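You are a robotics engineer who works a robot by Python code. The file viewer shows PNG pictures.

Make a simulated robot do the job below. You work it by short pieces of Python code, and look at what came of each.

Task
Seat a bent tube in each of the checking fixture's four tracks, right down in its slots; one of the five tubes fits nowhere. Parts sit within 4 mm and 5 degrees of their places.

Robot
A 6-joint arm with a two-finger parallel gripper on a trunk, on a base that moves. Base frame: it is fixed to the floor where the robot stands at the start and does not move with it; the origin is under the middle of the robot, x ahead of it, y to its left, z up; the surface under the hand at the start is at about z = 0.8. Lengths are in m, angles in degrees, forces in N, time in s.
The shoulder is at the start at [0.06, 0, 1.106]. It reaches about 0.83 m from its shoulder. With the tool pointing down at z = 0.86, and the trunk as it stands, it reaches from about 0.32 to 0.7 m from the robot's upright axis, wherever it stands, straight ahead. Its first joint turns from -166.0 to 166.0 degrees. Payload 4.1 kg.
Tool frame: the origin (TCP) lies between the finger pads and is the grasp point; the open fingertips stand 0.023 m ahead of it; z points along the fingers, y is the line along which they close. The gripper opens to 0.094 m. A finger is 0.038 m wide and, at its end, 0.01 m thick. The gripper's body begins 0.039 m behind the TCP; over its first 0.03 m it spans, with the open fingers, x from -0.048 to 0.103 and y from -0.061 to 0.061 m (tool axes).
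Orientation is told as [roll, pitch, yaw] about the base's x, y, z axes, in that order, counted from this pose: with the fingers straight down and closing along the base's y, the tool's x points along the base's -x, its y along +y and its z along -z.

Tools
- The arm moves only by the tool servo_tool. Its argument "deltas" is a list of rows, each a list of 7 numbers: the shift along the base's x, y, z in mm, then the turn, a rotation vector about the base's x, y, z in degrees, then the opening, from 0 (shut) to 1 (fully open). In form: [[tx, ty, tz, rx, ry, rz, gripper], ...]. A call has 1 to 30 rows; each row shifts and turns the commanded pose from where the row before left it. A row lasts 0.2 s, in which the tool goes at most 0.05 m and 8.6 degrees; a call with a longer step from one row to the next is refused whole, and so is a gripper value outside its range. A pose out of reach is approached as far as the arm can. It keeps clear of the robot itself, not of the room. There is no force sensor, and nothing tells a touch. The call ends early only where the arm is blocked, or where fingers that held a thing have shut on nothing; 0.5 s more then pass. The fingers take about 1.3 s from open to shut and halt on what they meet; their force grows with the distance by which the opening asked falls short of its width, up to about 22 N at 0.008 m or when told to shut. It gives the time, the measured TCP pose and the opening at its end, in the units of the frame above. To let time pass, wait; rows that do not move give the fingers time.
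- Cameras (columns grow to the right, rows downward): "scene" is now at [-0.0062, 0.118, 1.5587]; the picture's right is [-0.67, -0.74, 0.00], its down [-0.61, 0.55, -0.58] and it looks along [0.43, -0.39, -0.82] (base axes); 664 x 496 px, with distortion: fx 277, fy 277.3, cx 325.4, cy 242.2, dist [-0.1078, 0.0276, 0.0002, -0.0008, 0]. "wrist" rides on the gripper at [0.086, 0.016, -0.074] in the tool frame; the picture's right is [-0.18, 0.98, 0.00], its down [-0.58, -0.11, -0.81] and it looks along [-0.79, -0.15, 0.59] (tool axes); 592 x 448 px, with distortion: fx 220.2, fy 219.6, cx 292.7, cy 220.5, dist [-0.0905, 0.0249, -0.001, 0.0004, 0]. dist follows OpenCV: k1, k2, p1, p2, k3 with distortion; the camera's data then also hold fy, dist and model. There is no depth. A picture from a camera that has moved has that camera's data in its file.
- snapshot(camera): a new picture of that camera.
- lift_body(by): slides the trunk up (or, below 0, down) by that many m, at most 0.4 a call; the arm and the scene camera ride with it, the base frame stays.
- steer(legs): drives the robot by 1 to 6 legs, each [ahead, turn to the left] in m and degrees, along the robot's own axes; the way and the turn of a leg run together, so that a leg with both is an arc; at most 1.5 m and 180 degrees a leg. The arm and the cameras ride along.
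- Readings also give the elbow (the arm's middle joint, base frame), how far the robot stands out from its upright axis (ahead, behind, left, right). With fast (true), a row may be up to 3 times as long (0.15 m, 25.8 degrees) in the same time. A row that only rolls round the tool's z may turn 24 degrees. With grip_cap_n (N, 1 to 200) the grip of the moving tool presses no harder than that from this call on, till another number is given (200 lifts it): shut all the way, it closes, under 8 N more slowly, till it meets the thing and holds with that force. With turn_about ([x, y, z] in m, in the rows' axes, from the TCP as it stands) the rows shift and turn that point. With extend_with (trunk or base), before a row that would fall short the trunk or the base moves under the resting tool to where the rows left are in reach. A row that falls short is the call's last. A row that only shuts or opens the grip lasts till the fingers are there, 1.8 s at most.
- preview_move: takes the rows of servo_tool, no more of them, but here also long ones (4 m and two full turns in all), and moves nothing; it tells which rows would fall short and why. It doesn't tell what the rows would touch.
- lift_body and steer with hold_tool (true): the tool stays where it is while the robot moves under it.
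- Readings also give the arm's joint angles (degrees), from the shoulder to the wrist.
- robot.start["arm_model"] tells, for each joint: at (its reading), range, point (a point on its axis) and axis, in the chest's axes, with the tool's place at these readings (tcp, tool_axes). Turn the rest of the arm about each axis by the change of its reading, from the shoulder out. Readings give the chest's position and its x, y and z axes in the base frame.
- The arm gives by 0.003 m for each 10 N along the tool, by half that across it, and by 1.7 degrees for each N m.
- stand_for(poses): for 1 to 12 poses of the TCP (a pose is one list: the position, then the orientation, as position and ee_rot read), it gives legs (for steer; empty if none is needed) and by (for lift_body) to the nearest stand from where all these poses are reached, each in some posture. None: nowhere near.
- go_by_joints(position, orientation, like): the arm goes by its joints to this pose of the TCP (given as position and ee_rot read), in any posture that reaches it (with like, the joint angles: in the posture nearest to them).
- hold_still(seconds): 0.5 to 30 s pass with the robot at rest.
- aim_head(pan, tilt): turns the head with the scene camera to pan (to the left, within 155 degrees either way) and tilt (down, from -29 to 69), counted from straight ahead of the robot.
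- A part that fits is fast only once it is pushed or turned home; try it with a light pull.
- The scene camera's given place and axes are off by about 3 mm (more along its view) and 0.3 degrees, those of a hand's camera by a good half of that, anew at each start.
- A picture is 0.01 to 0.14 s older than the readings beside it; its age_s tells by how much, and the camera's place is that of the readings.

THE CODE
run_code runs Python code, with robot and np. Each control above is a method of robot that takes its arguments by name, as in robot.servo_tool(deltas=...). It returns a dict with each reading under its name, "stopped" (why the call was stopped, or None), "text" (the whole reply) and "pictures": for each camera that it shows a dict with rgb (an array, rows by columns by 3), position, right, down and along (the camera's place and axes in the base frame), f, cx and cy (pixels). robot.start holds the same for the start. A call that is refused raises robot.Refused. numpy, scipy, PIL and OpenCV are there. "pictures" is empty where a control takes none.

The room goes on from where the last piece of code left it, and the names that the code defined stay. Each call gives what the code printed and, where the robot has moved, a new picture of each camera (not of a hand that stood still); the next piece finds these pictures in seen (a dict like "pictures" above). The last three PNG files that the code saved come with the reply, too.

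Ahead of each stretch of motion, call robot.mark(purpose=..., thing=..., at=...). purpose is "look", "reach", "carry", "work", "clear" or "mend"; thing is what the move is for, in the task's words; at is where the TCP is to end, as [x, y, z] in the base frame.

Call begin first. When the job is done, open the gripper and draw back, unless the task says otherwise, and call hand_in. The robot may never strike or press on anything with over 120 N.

Request:
begin()

```text
The code runs in /workdir/runs/start0.
time: 0.0
position: [0.1088, -0.4098, 1.1284]
ee_rot: [-0.1, 0.0, 0.0]
width: 0.0942
joint angles: [83.2, 10.0, 0.0, 103.9, 0.0, 66.1, -83.2]
elbow: [0.0713, -0.0862, 1.4067]
trunk travel left (down, up): [-0.536, 0.054]
robot x, y, heading: [0.0013, -0.0017, 0.3]
stands out: [0.255, 0.255, 0.268, 0.471]
chest position: [0.0008, 0.0016, 1.1068]
chest axes: [[1.0, 0.0, 0.0], [0.0, 1.0, 0.0], [0.0, 0.0, 1.0]]
head pan, tilt: [-41.9, 54.7]
at 0 s; pictures: scene, wrist
```

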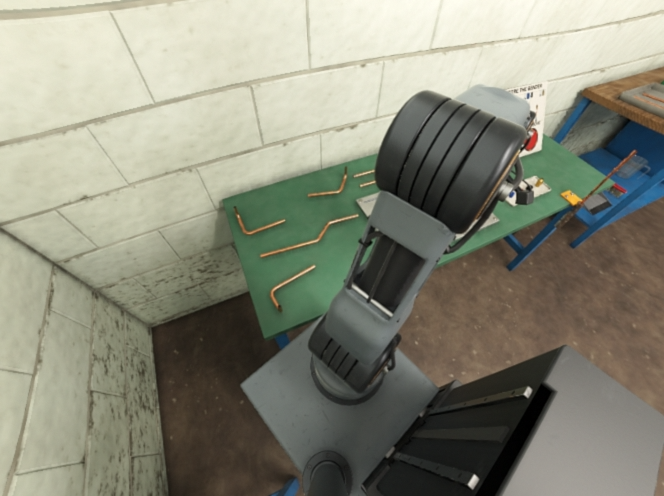

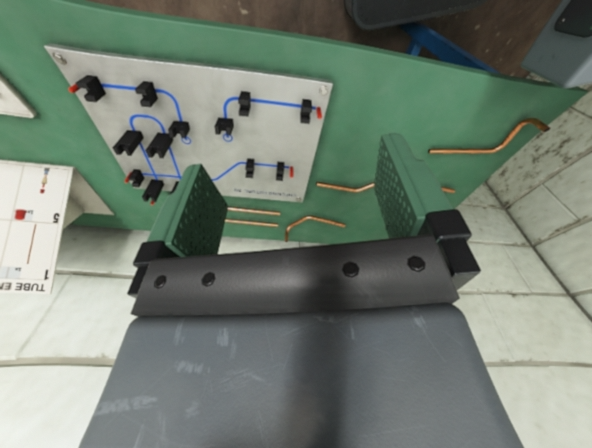

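```python
import cv2, json
from PIL import Image
s=robot.start
for k,v in s.items():
    if k!='pictures': print(k, v)
for c,p in s['pictures'].items():
    print(c,{k:v for k,v in p.items() if k!='rgb'})
def save(p,name,scale=2,box=None):
    im=p['rgb'] if isinstance(p,dict) else p
    if box: im=im[box[1]:box[3],box[0]:box[2]]
    im=cv2.resize(im,None,fx=scale,fy=scale,interpolation=cv2.INTER_CUBIC)
    Image.fromarray(im).save(name)
save(s['pictures']['scene'],'a.png',4,(200,100,560,360))
save(s['pictures']['wrist'],'b.png',4,(30,20,380,260))
```

```text
stopped None
text time: 0.0
position: [0.1088, -0.4098, 1.1284]
ee_rot: [-0.1, 0.0, 0.0]
width: 0.0942
joint angles: [83.2, 10.0, 0.0, 103.9, 0.0, 66.1, -83.2]
elbow: [0.0713, -0.0862, 1.4067]
trunk travel left (down, up): [-0.536, 0.054]
robot x, y, heading: [0.0013, -0.0017, 0.3]
stands out: [0.255, 0.255, 0.268, 0.471]
chest position: [0.0008, 0.0016, 1.1068]
chest axes: [[1.0, 0.0, 0.0], [0.0, 1.0, 0.0], [0.0, 0.0, 1.0]]
head pan, tilt: [-41.9, 54.7]
time 0.0
position [0.1088, -0.4098, 1.1284]
ee_rot [-0.1, 0.0, 0.0]
width 0.0942
joint angles [83.2, 10.0, 0.0, 103.9, 0.0, 66.1, -83.2]
elbow [0.0713, -0.0862, 1.4067]
trunk travel left (down, up) [-0.536, 0.054]
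robot x, y, heading [0.0013, -0.0017, 0.3]
stands out [0.255, 0.255, 0.268, 0.471]
chest position [0.0008, 0.0016, 1.1068]
chest axes [[1.0, 0.0, 0.0], [0.0, 1.0, 0.0], [0.0, 0.0, 1.0]]
head pan, tilt [-41.9, 54.7]
arm_model {'at': [83.2, 9.97, 0.0, 103.93, 0.0, 66.1, -83.2], 'range': [[-164.0, 164.0], [-84.0, 118.0], [0.0, 0.0], [2.0, 147.0], [-164.0, 164.0], [-115.0, 115.0], [-172.0, 172.0]], 'point': [[0.06, 0.0, -0.1608], [0.06, 0.0, 0.0001], [0.062, -0.0161, 0.0923], [0.0707, -0.089, 0.3013], [0.0841, -0.2015, 0.2907], [0.1089, -0.4094, 0.1979], [0.1088, -0.4094, 0.1279]], 'axis': [[0.0, 0.0, -1.0], [0.993, 0.1183, 0.0], [0.0, 0.0, 0.0], [0.993, 0.1183, 0.0], [0.1082, -0.9078, -0.4051], [0.993, 0.1184, -0.0001], [-0.0001, -0.0001, -1.0]], 'slides': [False, False, False, False, False, False, False], 'tcp': [0.1088, -0.4094, 0.0209], 'tool_axes': [[-1.0, 0.0, 0.0001], [0.0, 1.0, -0.0001], [-0.0001, -0.0001, -1.0]]}
scene {'position': array([-0.0062,  0.118 ,  1.5587]), 'right': array([-0.6681, -0.744 ,  0.    ]), 'down': array([-0.6075,  0.5456, -0.5773]), 'along': array([ 0.4295, -0.3857, -0.8166]), 'f': 277.0, 'cx': 325.4, 'cy': 242.2, 'fy': 277.3, 'dist': array([-0.1078,  0.0276,  0.0002, -0.0008,  0.    ]), 'model': 'radial', 'age_s': 0.031}
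wrist {'position': array([ 0.0222, -0.3947,  1.2029]), 'right': array([ 0.1834,  0.983 , -0.001 ]), 'down': array([ 0.5806, -0.1074,  0.8071]), 'along': array([ 0.7933, -0.1486, -0.5904]), 'f': 220.2, 'cx': 292.7, 'cy': 220.5, 'fy': 219.6, 'dist': array([-0.0905,  0.0249, -0.001 ,  0.0004,  0.    ]), 'model': 'radial', 'age_s': 0.013}
at 0 s; pictures: a.png, b.png
```

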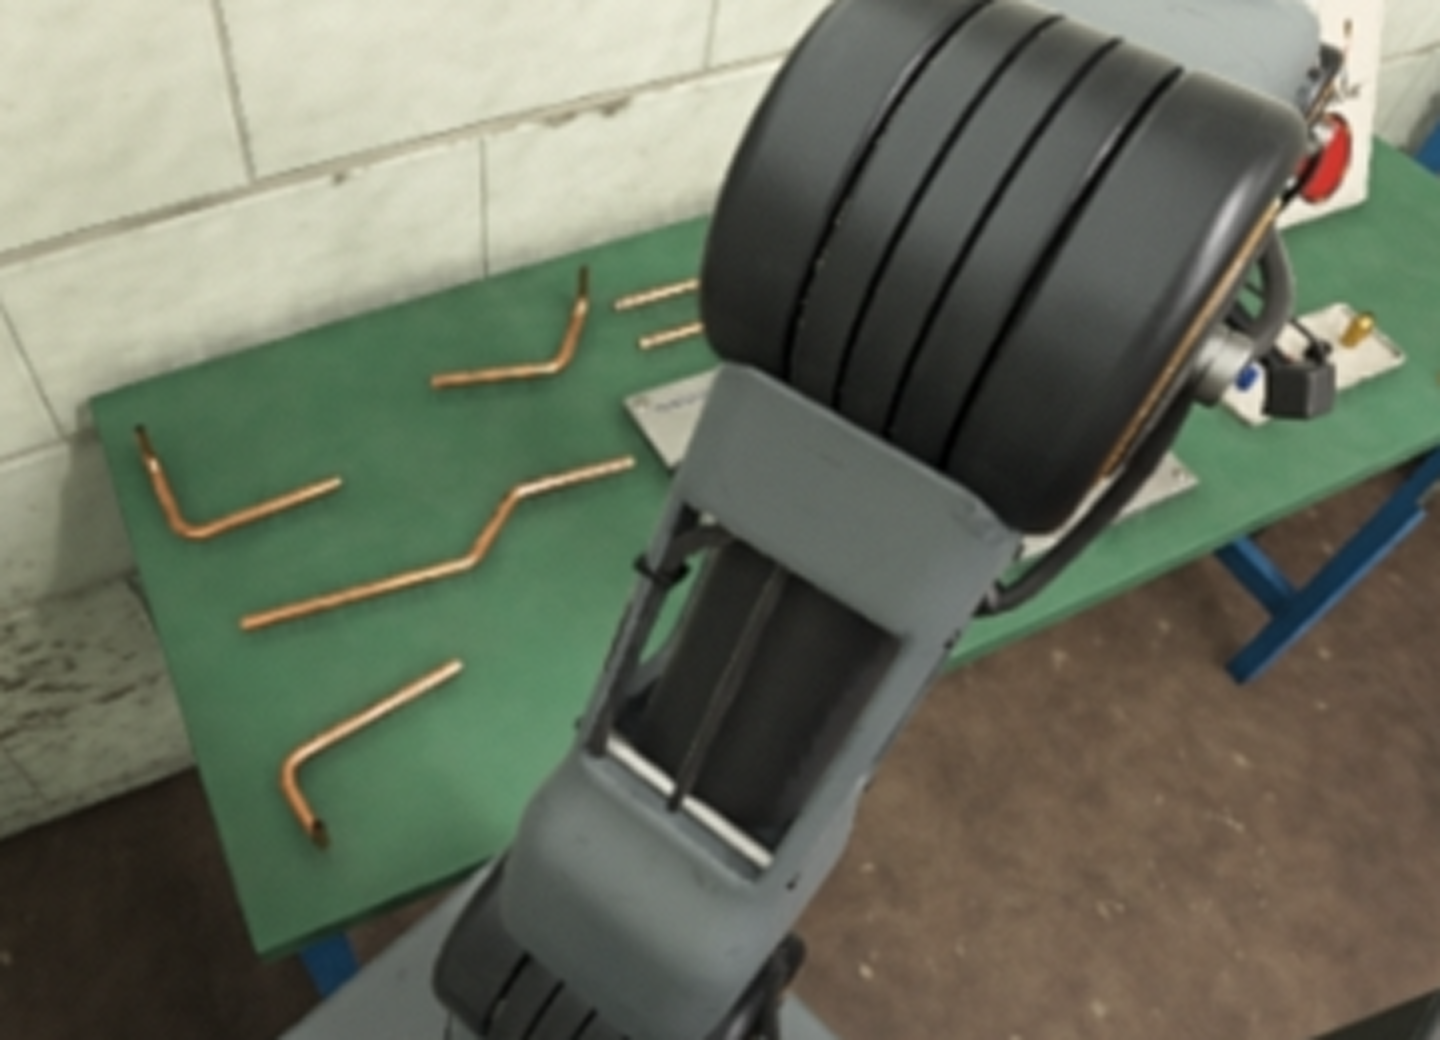

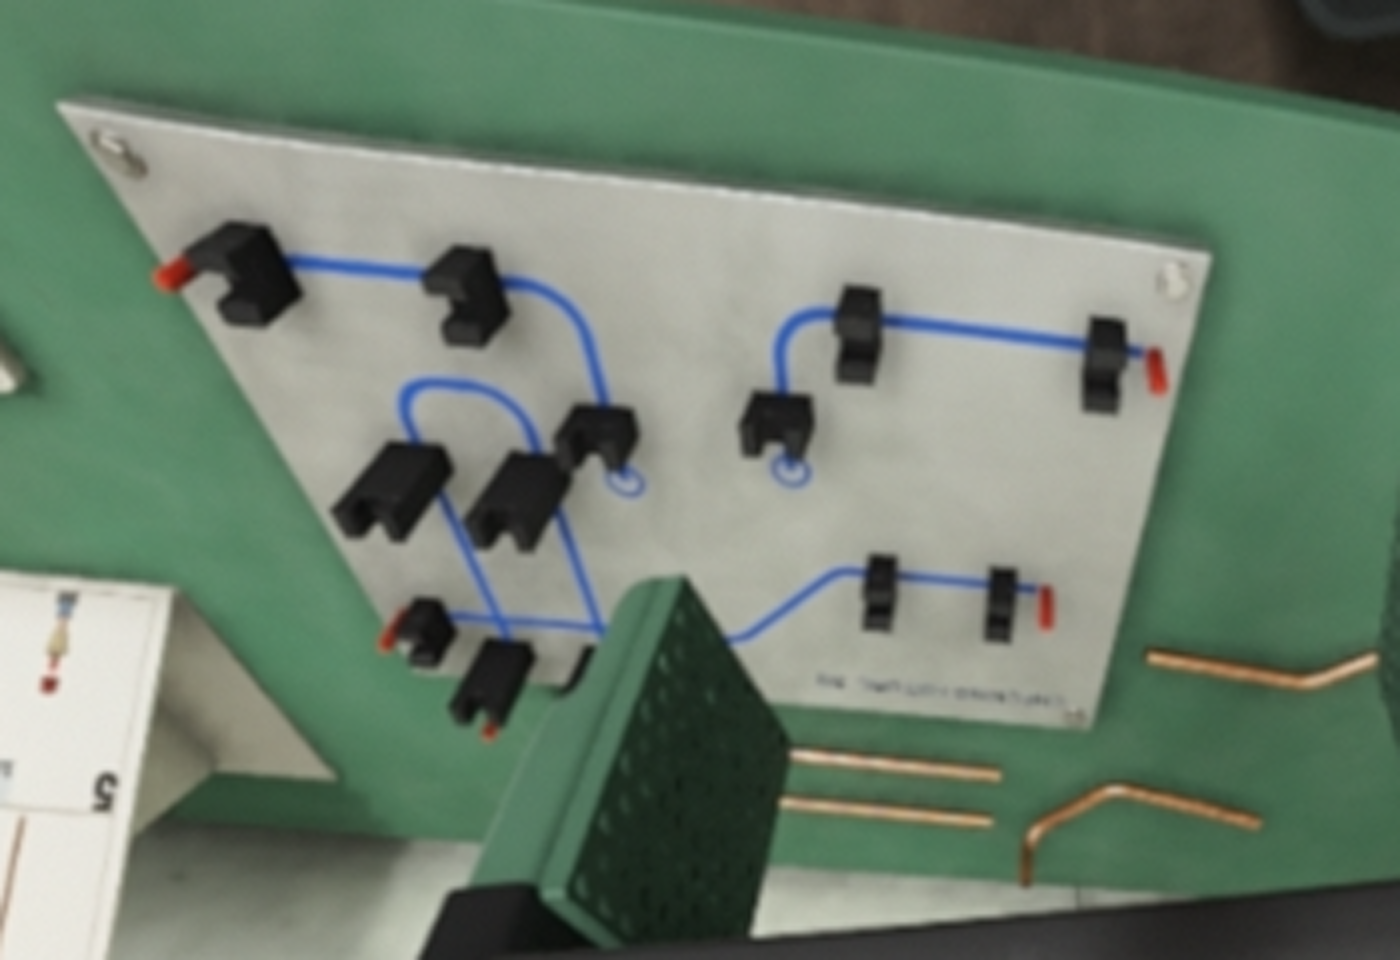

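```python
def K(p): return np.array([[p['f'],0,p['cx']],[0,p['fy'],p['cy']],[0,0,1.]])
def Rm(p): return np.array([p['right'],p['down'],p['along']])
def ray(p,uv):
    uv=np.array(uv,float).reshape(-1,1,2)
    n=cv2.undistortPointsIter(uv,K(p),np.array(p['dist']),None,None,(3,100,1e-9)).reshape(-1,2)
    d=np.c_[n,np.ones(len(n))]@Rm(p)
    return d/np.linalg.norm(d,axis=1)[:,None]
def onz(p,uv,z):
    d=ray(p,uv); o=np.array(p['position'])
    return o+d*((z-o[2])/d[:,2])[:,None]
def proj(p,X):
    X=np.array(X,float).reshape(-1,3)
    c=(X-p['position'])@Rm(p).T
    x=c[:,0]/c[:,2];y=c[:,1]/c[:,2]
    k1,k2,p1,p2,k3=p['dist'];r2=x*x+y*y
    q=1+k1*r2+k2*r2**2+k3*r2**3
    xd=x*q+2*p1*x*y+p2*(r2+2*x*x);yd=y*q+p1*(r2+2*y*y)+2*p2*x*y
    uv=np.c_[p['f']*xd+p['cx'],p['fy']*yd+p['cy']]
    uv[c[:,2]<=0.005]=-1e4
    return uv
def tri(obs):
    A=np.zeros((3,3));b=np.zeros(3)
    for p,uv in obs:
        d=ray(p,uv)[0];M=np.eye(3)-np.outer(d,d);A+=M;b+=M@p['position']
    X=np.linalg.solve(A,b)
    return X,[np.round(proj(p,X)[0]-uv,1) for p,uv in obs]
def ortho(p,z,x0,x1,y0,y1,res=0.001,grid=0.05,name=None):
    # picture: up=+x, right=-y
    xs=np.arange(x1,x0,-res);ys=np.arange(y1,y0,-res)
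    X,Y=np.meshgrid(xs,ys,indexing='ij')
    uv=proj(p,np.c_[X.ravel(),Y.ravel(),np.full(X.size,z)]).astype(np.float32)
    im=cv2.remap(p['rgb'],uv[:,0].reshape(X.shape),uv[:,1].reshape(X.shape),cv2.INTER_CUBIC)
    if grid:
        ov=im.copy()
        for x in np.arange(np.ceil(x0/grid)*grid,x1,grid):
            r=int(round((x1-x)/res));cv2.line(ov,(0,r),(im.shape[1],r),(255,255,0),1);cv2.putText(im,'%.2f'%x,(2,r-2),0,0.4,(255,255,0),1);cv2.putText(ov,'%.2f'%x,(2,r-2),0,0.4,(255,255,0),1)
        for y in np.arange(np.ceil(y0/grid)*grid,y1,grid):
            c=int(round((y1-y)/res));cv2.line(ov,(c,0),(c,im.shape[0]),(255,255,0),1);cv2.putText(im,'%.2f'%y,(c+2,12),0,0.4,(255,255,0),1);cv2.putText(ov,'%.2f'%y,(c+2,12),0,0.4,(255,255,0),1)
        im=cv2.addWeighted(im,0.75,ov,0.25,0)
    if name: Image.fromarray(im).save(name)
    return im
S0=s['pictures']['scene'];W0=s['pictures']['wrist']
def sp(x,y): return (200+(x+.5)/4-.5,100+(y+.5)/4-.5)
def wp(x,y): return (30+(x+.5)/4-.5,20+(y+.5)/4-.5)
print(tri([(S0,sp(634,462)),(W0,wp(1148,657))]))
print(tri([(S0,sp(432,383)),(W0,wp(1262,824))]))
print(tri([(S0,sp(641,344)),(W0,wp(1001,776))]))
print(tri([(S0,sp(616,304)),(W0,wp(993,822))]))
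print(tri([(S0,sp(622,400)),(W0,wp(1090,729))]))
print(tri([(S0,sp(461,664)),(W0,(429,151))]))
ortho(S0,0.8,-0.3,1.0,-1.0,0.3,0.0013,0.1,'a.png')
ortho(W0,0.8,-0.3,1.0,-1.0,0.3,0.0013,0.1,'b.png');
```

```text
(array([ 0.40188798, -0.40499789,  0.81146462]), [array([-0.1, -1.5]), array([ 0.7, -2.1])])
(array([ 0.59894738, -0.33494634,  0.80989468]), [array([ 0. , -1.4]), array([ 0.7, -1.5])])
(array([ 0.50208408, -0.52004472,  0.8112688 ]), [array([ 0.1, -1.2]), array([ 0.7, -1.5])])
(array([ 0.55560496, -0.53939127,  0.81398688]), [array([ 0.1, -0.8]), array([ 0.5, -0.9])])
(array([ 0.46014661, -0.44961544,  0.81375918]), [array([-0. , -1.2]), array([ 0.6, -1.6])])
(array([ 0.34906062, -0.15456587,  0.80741763]), [array([-0.5, -1.4]), array([ 0.8, -2.2])])
at 0 s; pictures: a.png, b.png
```

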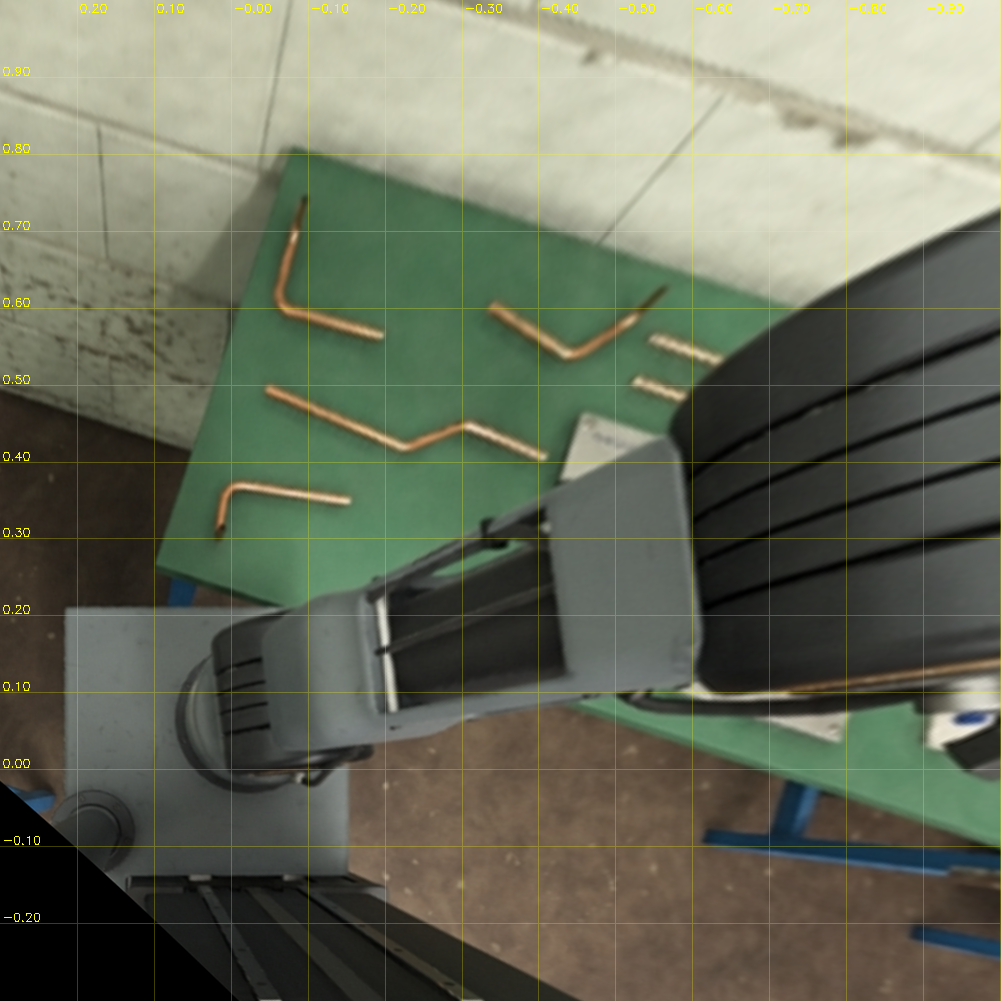

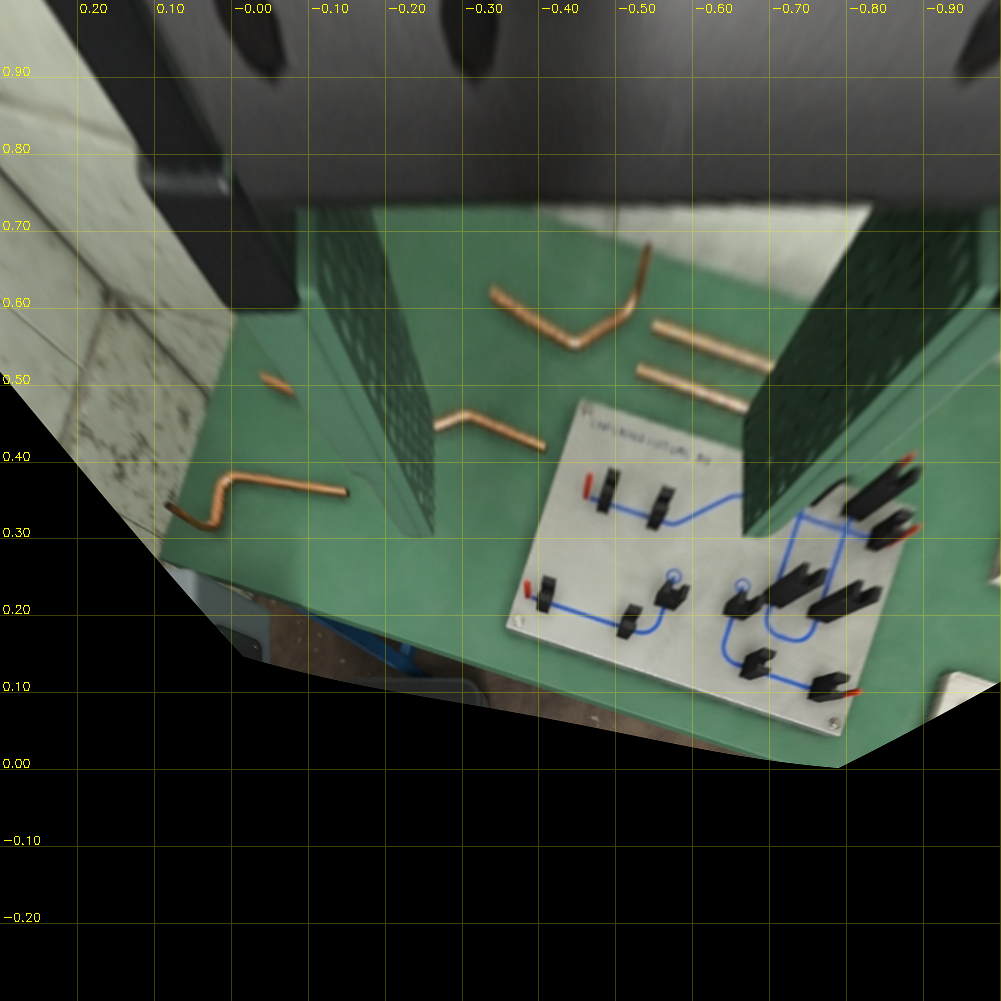

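```python
poses=[[0.36,-0.05,0.83,0,0,83],[0.43,-0.2,0.83,0,0,66],[0.585,-0.12,0.83,0,0,73],[0.46,-0.65,0.83,0,0,71],
[0.2,-0.47,0.86,0,0,71],[0.12,-0.73,0.86,0,0,71],[0.34,-0.68,0.86,0,0,71],[0.26,-0.75,0.89,0,0,-18],[0.585,-0.12,0.95,0,0,73]]
r=robot.stand_for(poses=poses);print(r)
save(W0,'a.png',4,(300,0,592,200))
save(S0,'b.png',2)
print(onz(W0,[(345,8),(355,28),(400,22),(450,10),(400,27),(490,68),(425,30),(412,50)],0.0))
print(onz(W0,[(345,8),(355,28),(400,22),(450,10)],0.2))
print(onz(W0,[(345,8),(355,28),(400,22),(450,10)],0.3))
print(onz(S0,[(510,268),(555,225),(153,326),(248,292),(170,490)],0.0))
print(tri([(S0,(241,387)),(W0,(522,65))]))
```

```text
{'stopped': None, 'text': 'legs: [[0.0, -63.4], [0.3354, 0.0], [0.0, 63.4]]\nby: -0.3', 'legs': [[0.0, -63.4], [0.3354, 0.0], [0.0, 63.4]], 'by': -0.3, 'pictures': {}}
[[ 0.22222888 -0.21527133  0.        ]
 [ 0.29659371 -0.17300191  0.        ]
 [ 0.30672991  0.01714859  0.        ]
 [ 0.30165591  0.21506147  0.        ]
 [ 0.32441536  0.02032096  0.        ]
 [ 0.55972305  0.49543081  0.        ]
 [ 0.35266412  0.13137709  0.        ]
 [ 0.42156246  0.09145937  0.        ]]
[[ 0.18897111 -0.24510401  0.2       ]
 [ 0.25097168 -0.20986251  0.2       ]
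 [ 0.25942259 -0.05132735  0.2       ]
 [ 0.25519221  0.11367957  0.2       ]]
[[ 0.17234222 -0.26002036  0.3       ]
 [ 0.22816066 -0.22829281  0.3       ]
 [ 0.23576892 -0.08556533  0.3       ]
 [ 0.23196036  0.06298861  0.3       ]]
[[-1.80884911e-01 -1.40615621e+00 -2.22044605e-16]
 [-2.58273678e-01 -2.05743629e+00  0.00000000e+00]
 [ 1.04334978e+00  5.44413337e-01  0.00000000e+00]
 [ 8.52987095e-01 -1.12628142e-02  0.00000000e+00]
 [ 2.67549384e-01  8.06421884e-01  0.00000000e+00]]
(array([0.33141826, 0.25365444, 0.45323829]), [array([-3.3, -8.5]), array([  9.4, -14.5])])
at 0 s; pictures: scene, wrist, a.png, b.png
```

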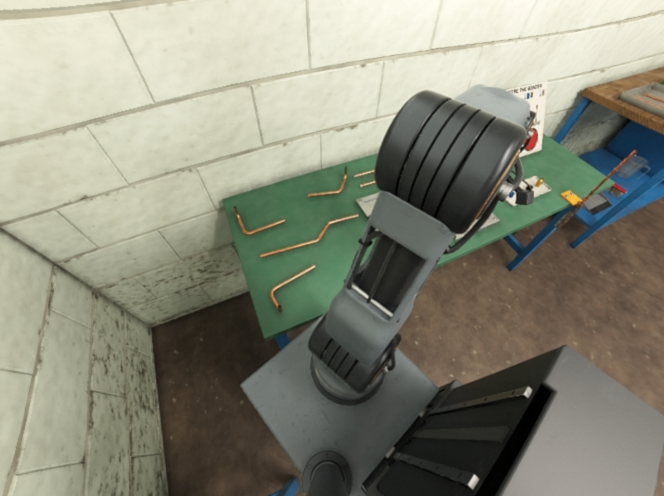

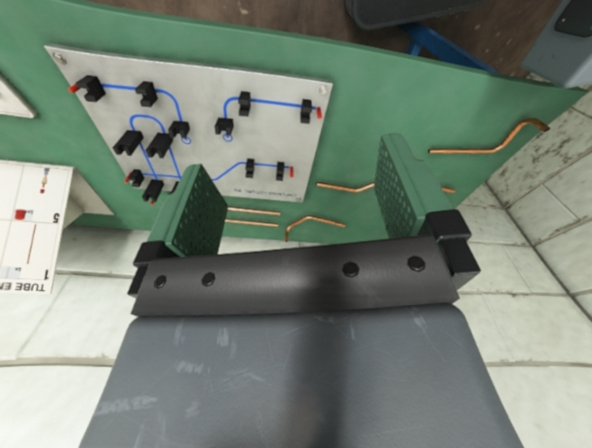

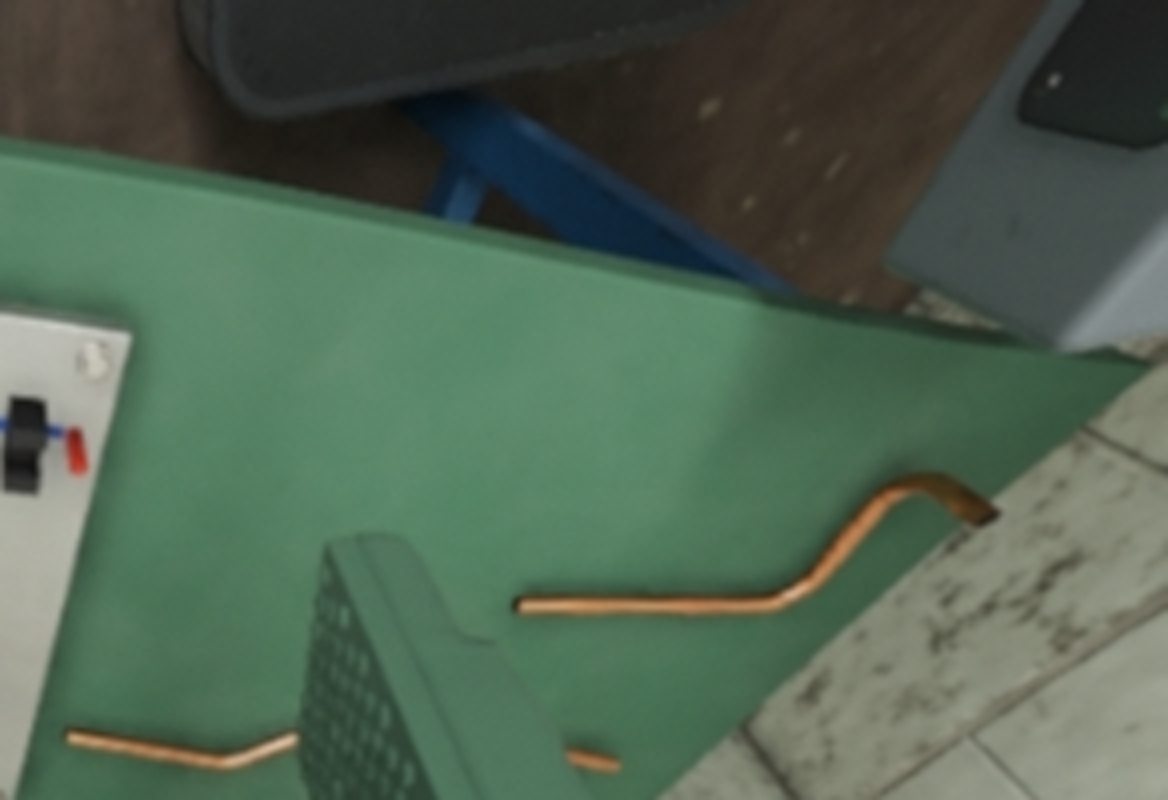

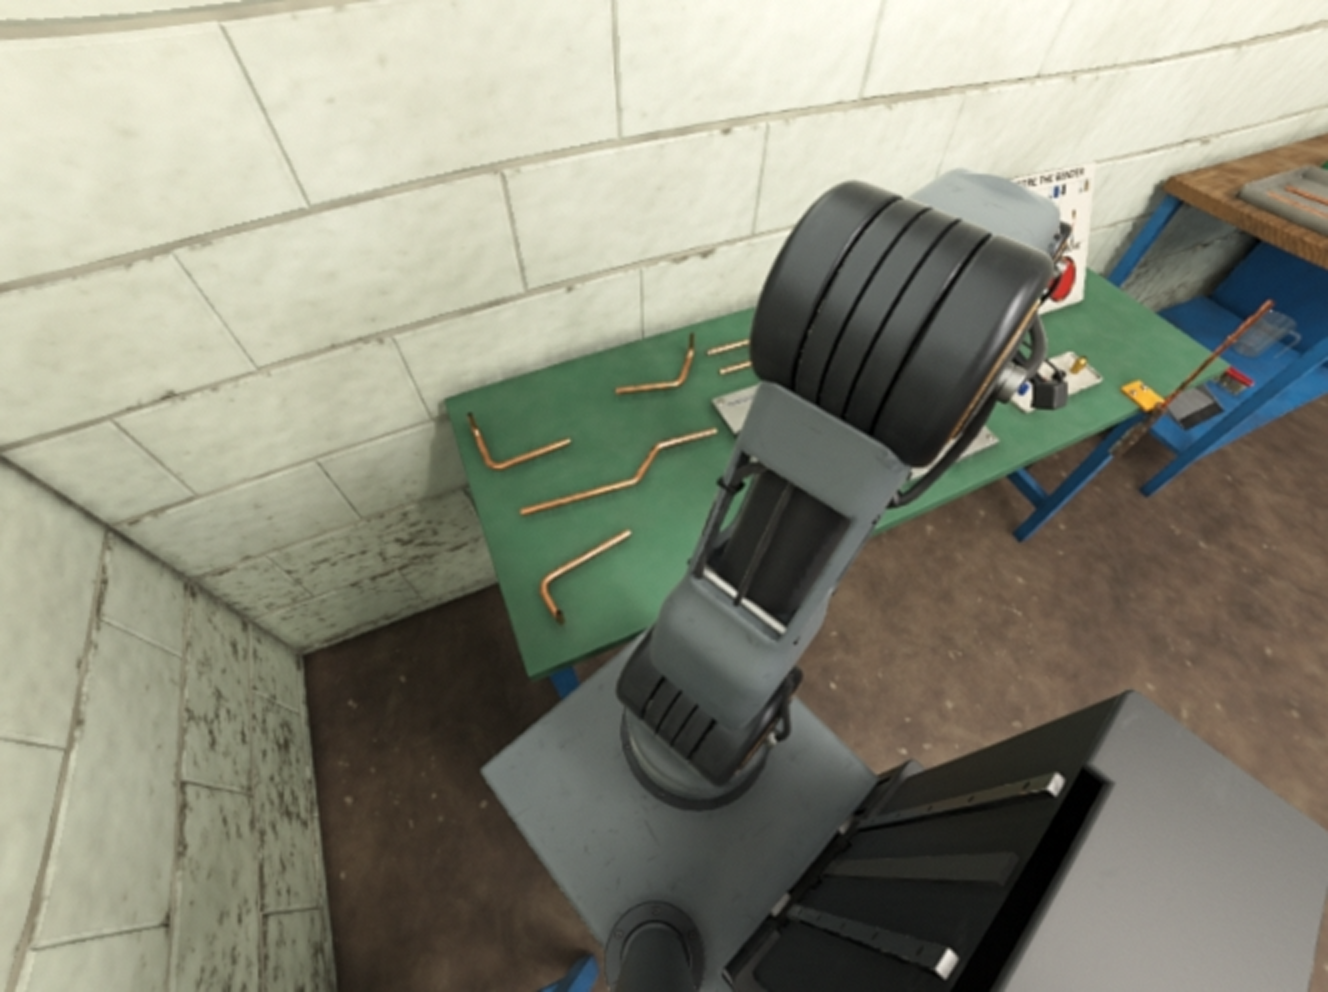

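```python
robot.mark(purpose="look",thing="floor behind the robot",at=[0.1088,-0.4098,1.1284])
r=robot.aim_head(pan=140,tilt=62);print(r['text'])
S1=robot.snapshot(camera='scene')['pictures']['scene']
print({k:v for k,v in S1.items() if k!='rgb'})
ortho(S1,0.0,-1.5,1.0,-1.2,1.3,0.0025,0.25,'a.png');
ortho(S0,0.0,-1.5,1.0,-1.2,1.3,0.0025,0.25,'b.png');
```

```text
time: 3.1
position: [0.1088, -0.4098, 1.1284]
ee_rot: [-0.1, 0.0, 0.0]
width: 0.0942
joint angles: [83.2, 10.0, 0.0, 103.9, 0.0, 66.1, -83.2]
elbow: [0.0713, -0.0862, 1.4067]
trunk travel left (down, up): [-0.536, 0.054]
robot x, y, heading: [0.0013, -0.0017, 0.3]
stands out: [0.255, 0.255, 0.302, 0.47]
chest position: [0.0008, 0.0016, 1.1068]
chest axes: [[1.0, 0.0, 0.0], [0.0, 1.0, 0.0], [0.0, 0.0, 1.0]]
head pan, tilt: [139.9, 62.0]
{'position': array([-0.1093,  0.2078,  1.55  ]), 'right': array([0.6436, 0.7654, 0.    ]), 'down': array([ 0.6758, -0.5682, -0.4694]), 'along': array([-0.3593,  0.3021, -0.883 ]), 'f': 277.0, 'cx': 325.4, 'cy': 242.2, 'fy': 277.3, 'dist': array([-0.1078,  0.0276,  0.0002, -0.0008,  0.    ]), 'model': 'radial', 'age_s': 0.032}
at 3 s; pictures: scene, wrist, a.png, b.png
```

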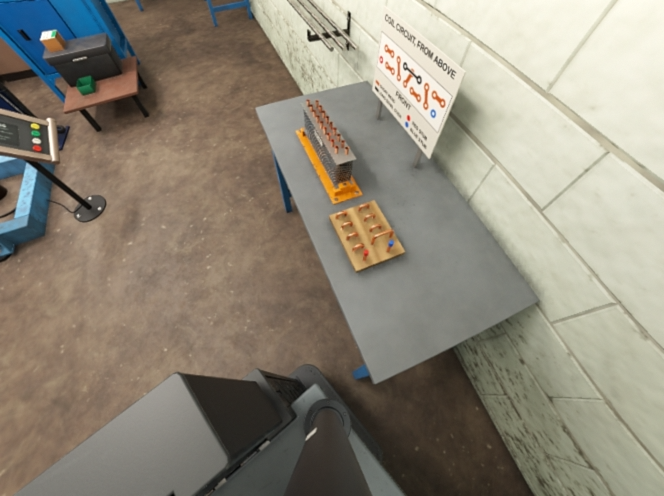

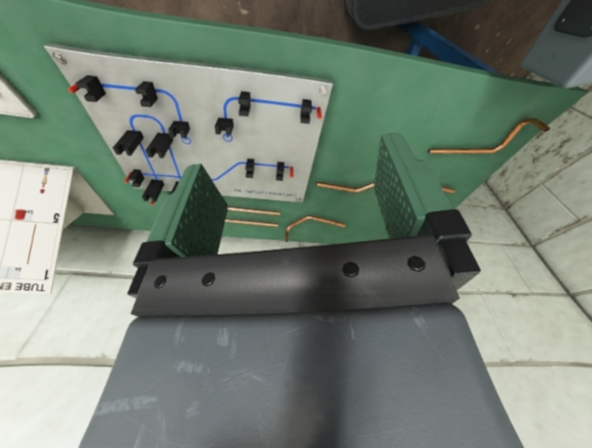

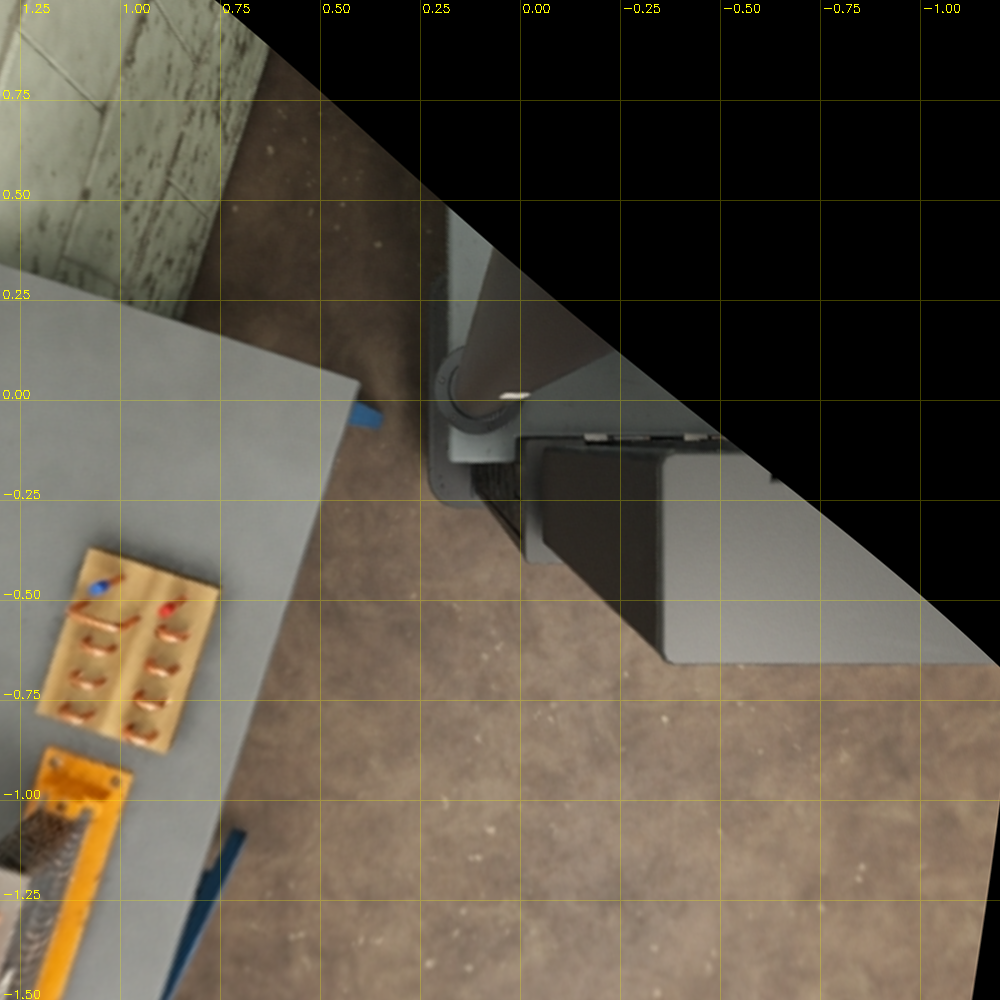

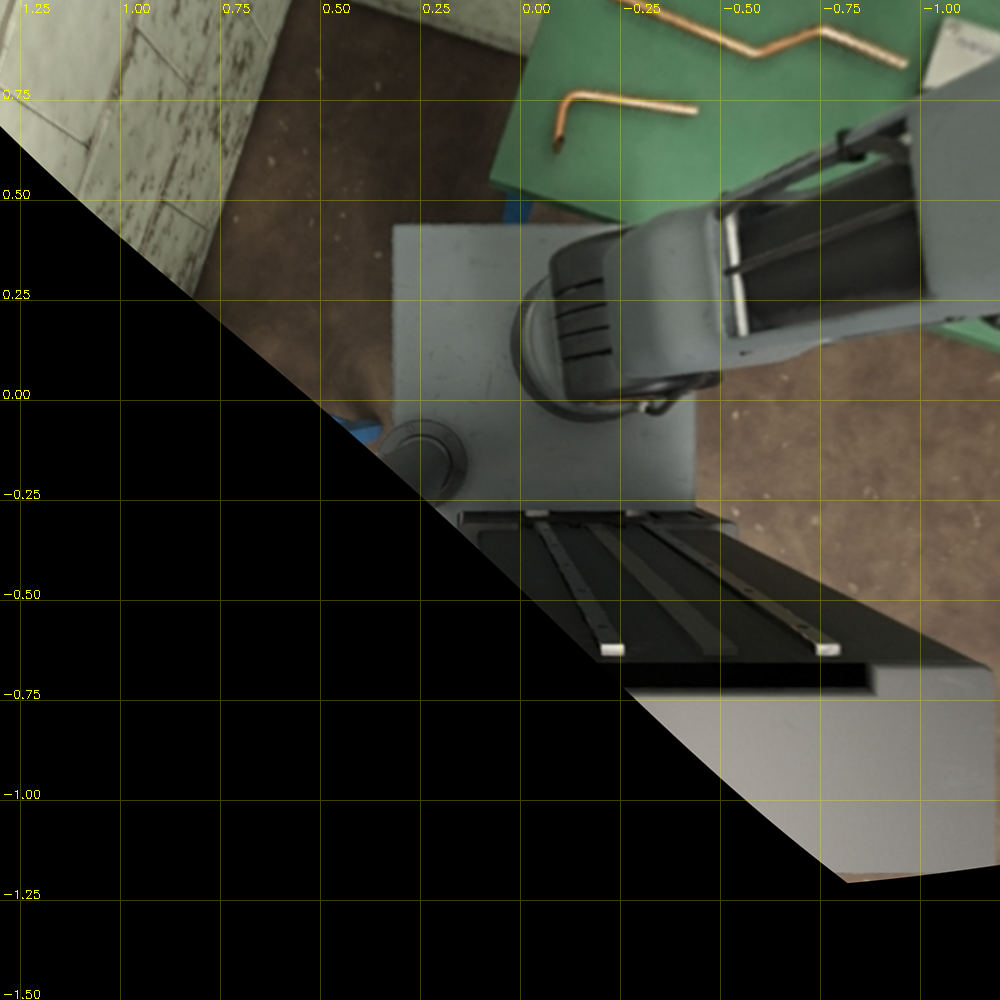

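```python
print('plat',onz(S0,[(241,387),(437,387)],0.946))
def onplane(p,uv,n,d0):
    d=ray(p,uv);o=np.array(p['position']);n=np.array(n,float)
    return o+d*((d0-o@n)/(d@n))[:,None]
print(onplane(W0,[(565,87),(522,65),(560,0),(591,78)],[0,1,0],-0.1))
print(onplane(W0,[(565,87),(522,65)],[1,0,0],0.167))
print('green',onz(S0,[sp(259,952),sp(92,399),sp(950,658),sp(1440,432)],0.803))
print('grey',onz(S1,[(374,382),(256,107),(539,301)],0.8))
print('grey leg',onz(S1,[(352,373),(356,380)],0.0))
print('base',onz(S1,[(308,364),(345,405),(296,372)],0.2))
for z in (0,0.1,0.2,0.3,0.4):print(z,onz(W0,[(412,22),(400,27),(495,70),(445,60)],z)[:,:2].round(3).tolist(), onz(S0,[sp(305,955),sp(350,935),sp(322,995),sp(360,970)],z+0.3)[:,:2].round(3).tolist())
```

```text
plat [[ 0.16259962  0.19692483  0.946     ]
 [-0.10638123 -0.09929324  0.946     ]]
[[ 0.17905824 -0.1         0.93572977]
 [ 0.17869676 -0.1         0.8615172 ]
 [ 0.12127639 -0.1         0.85554502]
 [ 0.16577972 -0.1         0.95174408]]
[[ 0.167      -0.12265461  0.95626807]
 [ 0.167      -0.12202623  0.88703256]]
green [[ 0.26564771  0.09725192  0.803     ]
 [ 0.80261476 -0.08060827  0.803     ]
 [ 0.08649881 -0.44907952  0.803     ]
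 [-0.10723464 -1.04667503  0.803     ]]
grey [[-0.03704552  0.30457579  0.8       ]
 [-1.11352174  0.66055571  0.8       ]
 [ 0.13733657  0.81821986  0.8       ]]
grey leg [[-0.06606876  0.35144456  0.        ]
 [-0.02755665  0.34435275  0.        ]]
base [[-0.22954498  0.20571897  0.2       ]
 [ 0.00610176  0.22206559  0.2       ]
 [-0.23729584  0.14263101  0.2       ]]
0 [[0.315, 0.068], [0.324, 0.02], [0.573, 0.525], [0.488, 0.26]] [[0.409, 0.046], [0.394, -0.007], [0.361, 0.058], [0.355, 0.01]]
0.1 [[0.291, 0.03], [0.299, -0.014], [0.528, 0.449], [0.449, 0.205]] [[0.376, 0.052], [0.362, 0.003], [0.332, 0.063], [0.326, 0.018]]
0.2 [[0.266, -0.009], [0.274, -0.049], [0.482, 0.372], [0.411, 0.151]] [[0.343, 0.057], [0.33, 0.013], [0.303, 0.068], [0.297, 0.027]]
0.3 [[0.242, -0.047], [0.249, -0.083], [0.436, 0.296], [0.372, 0.096]] [[0.31, 0.063], [0.298, 0.023], [0.273, 0.073], [0.269, 0.035]]
0.4 [[0.218, -0.086], [0.224, -0.118], [0.39, 0.219], [0.333, 0.042]] [[0.277, 0.069], [0.267, 0.033], [0.244, 0.077], [0.24, 0.044]]
at 3 s; pictures: none, as the robot has not moved
```

```python
TH=np.radians(-18.2);nU=np.array([np.cos(TH),np.sin(TH)]);nV=np.array([-np.sin(TH),np.cos(TH)])
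def sim(legs,p=(0,0,0)):
    x,y,h=p;out=[(x,y,h)]
    for a,t in legs:
        for i in range(50):
            h+=np.radians(t)/100;x+=a/50*np.cos(h);y+=a/50*np.sin(h);h+=np.radians(t)/100;out.append((x,y,h))
    return np.array(out)
def dbox(P,pose,x0,x1,y0,y1):
    c,s_=np.cos(pose[2]),np.sin(pose[2]);q=(np.array(P)-pose[:2])@np.array([[c,-s_],[s_,c]])
    dx=np.maximum(np.maximum(x0-q[:,0],q[:,0]-x1),0);dy=np.maximum(np.maximum(y0-q[:,1],q[:,1]-y1),0)
    return np.hypot(dx,dy).min()
legG=[(0.30,0.0),(0.315,0.055),(0.35,-0.01)]+[tuple(np.array([0.33,0.0])+nU*t) for t in np.linspace(0,.45,10)]
legY=[(-0.068,0.35),(-0.026,0.338)]
edgeG=[np.array([0.2656,0.097])-nV*t for t in np.linspace(0,1.5,150)]
edgeY=[np.array([-0.037,0.3045])-nU*t for t in np.linspace(0,1.1,110)]
for legs in ([[-0.25,0],[0,-80],[0.33,57]],[[-0.22,0],[-0.03,-75],[0.33,52]],[[-0.27,0],[0,-75],[0.335,52]]):
    P=sim(legs);e=P[-1]
    print(legs,'u,v,h',e[:2]@nU,e[:2]@nV,np.degrees(e[2]))
    print(' base-leg',min(dbox(legG,p,-.255,.255,-.235,.235) for p in P[10:]),min(dbox(legY,p,-.255,.255,-.235,.235) for p in P),
      'mast',min(dbox(edgeY+edgeG,p,-.255,-.1,-.13,.13) for p in P),'plat',min(dbox(edgeY,p,-.13,.17,-.12,.2) for p in P),min(dbox(edgeG,p,-.13,.17,-.12,.2) for p in P[10:]))
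```

```text
[[-0.25, 0], [0, -80], [0.33, 57]] u,v,h 0.027093662584989332 -0.2518846900926528 -22.999999999999847
 base-leg 0.09499999999999997 0.04778703322075016 mast 0.06966333891355415 plat 0.10449999999999998 0.008788333881607595
[[-0.22, 0], [-0.03, -75], [0.33, 52]] u,v,h 0.038501879600122045 -0.2227274599798946 -22.99999999999987
 base-leg 0.08899999999999997 0.029026073725051556 mast 0.05285508571256086 plat 0.10449999999999998 0.0
[[-0.27, 0], [0, -75], [0.335, 52]] u,v,h 0.021488411760441965 -0.2500402816789704 -22.99999999999987
 base-leg 0.09899999999999998 0.059321557351557856 mast 0.07760616980876549 plat 0.10449999999999998 0.014466754723624436
at 3 s; pictures: none, as the robot has not moved
```

```python
legs=[[-0.28,0],[0,-72],[0.34,51]]
e=sim(legs)[-1];print(e[:2]@nU,e[:2]@nV,np.degrees(e[2]))
c,s_=np.cos(e[2]),np.sin(e[2]);tcp=e[:2]+np.array([[c,-s_],[s_,c]])@[0.1088,-0.4098]
robot.mark(purpose="reach",thing="bent tubes and checking fixture",at=[float(tcp[0]),float(tcp[1]),1.128])
r=robot.steer(legs=legs);print(r['stopped'],r['text'])
r=robot.aim_head(pan=-15,tilt=55);print(r['text'])
last=r
```

```text
0.02358854605868619 -0.24337693023492402 -21.000000000000284
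None time: 10.6
position: [-0.1074, -0.6629, 1.1269]
ee_rot: [0.0, 0.0, -21.9]
width: 0.0942
joint angles: [83.3, 9.9, 0.0, 103.9, 0.0, 66.1, -83.3]
elbow: [-0.023, -0.3515, 1.4085]
trunk travel left (down, up): [-0.536, 0.054]
robot x, y, heading: [-0.0572, -0.244, -21.6]
stands out: [0.262, 0.262, 0.302, 0.471]
chest position: [-0.0569, -0.2418, 1.1069]
chest axes: [[0.9277, -0.3734, 0.0003], [0.3734, 0.9277, 0.0], [-0.0003, 0.0001, 1.0]]
head pan, tilt: [139.9, 62.0]
time: 13.3
position: [-0.1069, -0.663, 1.1268]
ee_rot: [0.0, 0.0, -21.9]
width: 0.0942
joint angles: [83.3, 10.0, 0.0, 103.9, 0.0, 66.1, -83.3]
elbow: [-0.023, -0.3515, 1.4085]
trunk travel left (down, up): [-0.536, 0.054]
robot x, y, heading: [-0.0572, -0.244, -21.6]
stands out: [0.262, 0.262, 0.274, 0.471]
chest position: [-0.0567, -0.2418, 1.1069]
chest axes: [[0.9278, -0.3731, 0.0], [0.3731, 0.9278, 0.0], [-0.0001, 0.0, 1.0]]
head pan, tilt: [-14.9, 54.9]
at 13 s; pictures: scene, wrist
```

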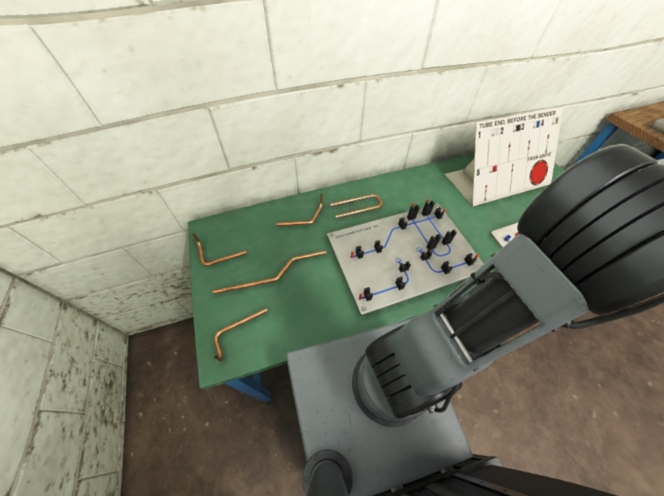

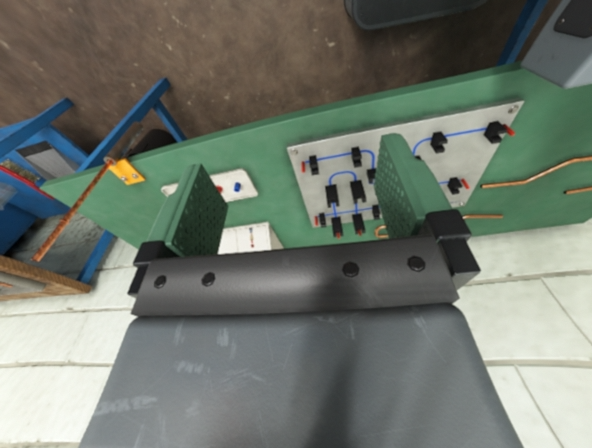

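```python
def snap(cam,n=6):
    ps=[robot.snapshot(camera=cam) for i in range(n)]
    p=dict(ps[-1]['pictures'][cam])
    p['rgb']=np.mean([q['pictures'][cam]['rgb'].astype(float) for q in ps],0).round().astype(np.uint8)
    p['rd']={k:v for k,v in ps[-1].items() if k not in('pictures',)}
    p['spread']=np.ptp([q['pictures'][cam]['position'] for q in ps],axis=0)
    p['noise']=np.std([q['pictures'][cam]['rgb'].astype(float) for q in ps],0).mean()
    return p
S2=snap('scene');W2=snap('wrist')
print(S2['noise'],S2['spread'],W2['noise'],W2['spread'],W2['rd'])
save(S2,'a.png',7,(315,185,495,325))
save(S2,'b.png',7,(180,185,395,375))
save(W2,'c.png',5,(275,90,592,250))
```

```text
0.6630964524402375 [0. 0. 0.] 3.088058121181396 [0. 0. 0.] {'stopped': None, 'text': 'taken', 'taken': ''}
at 13 s; pictures: a.png, b.png, c.png
```

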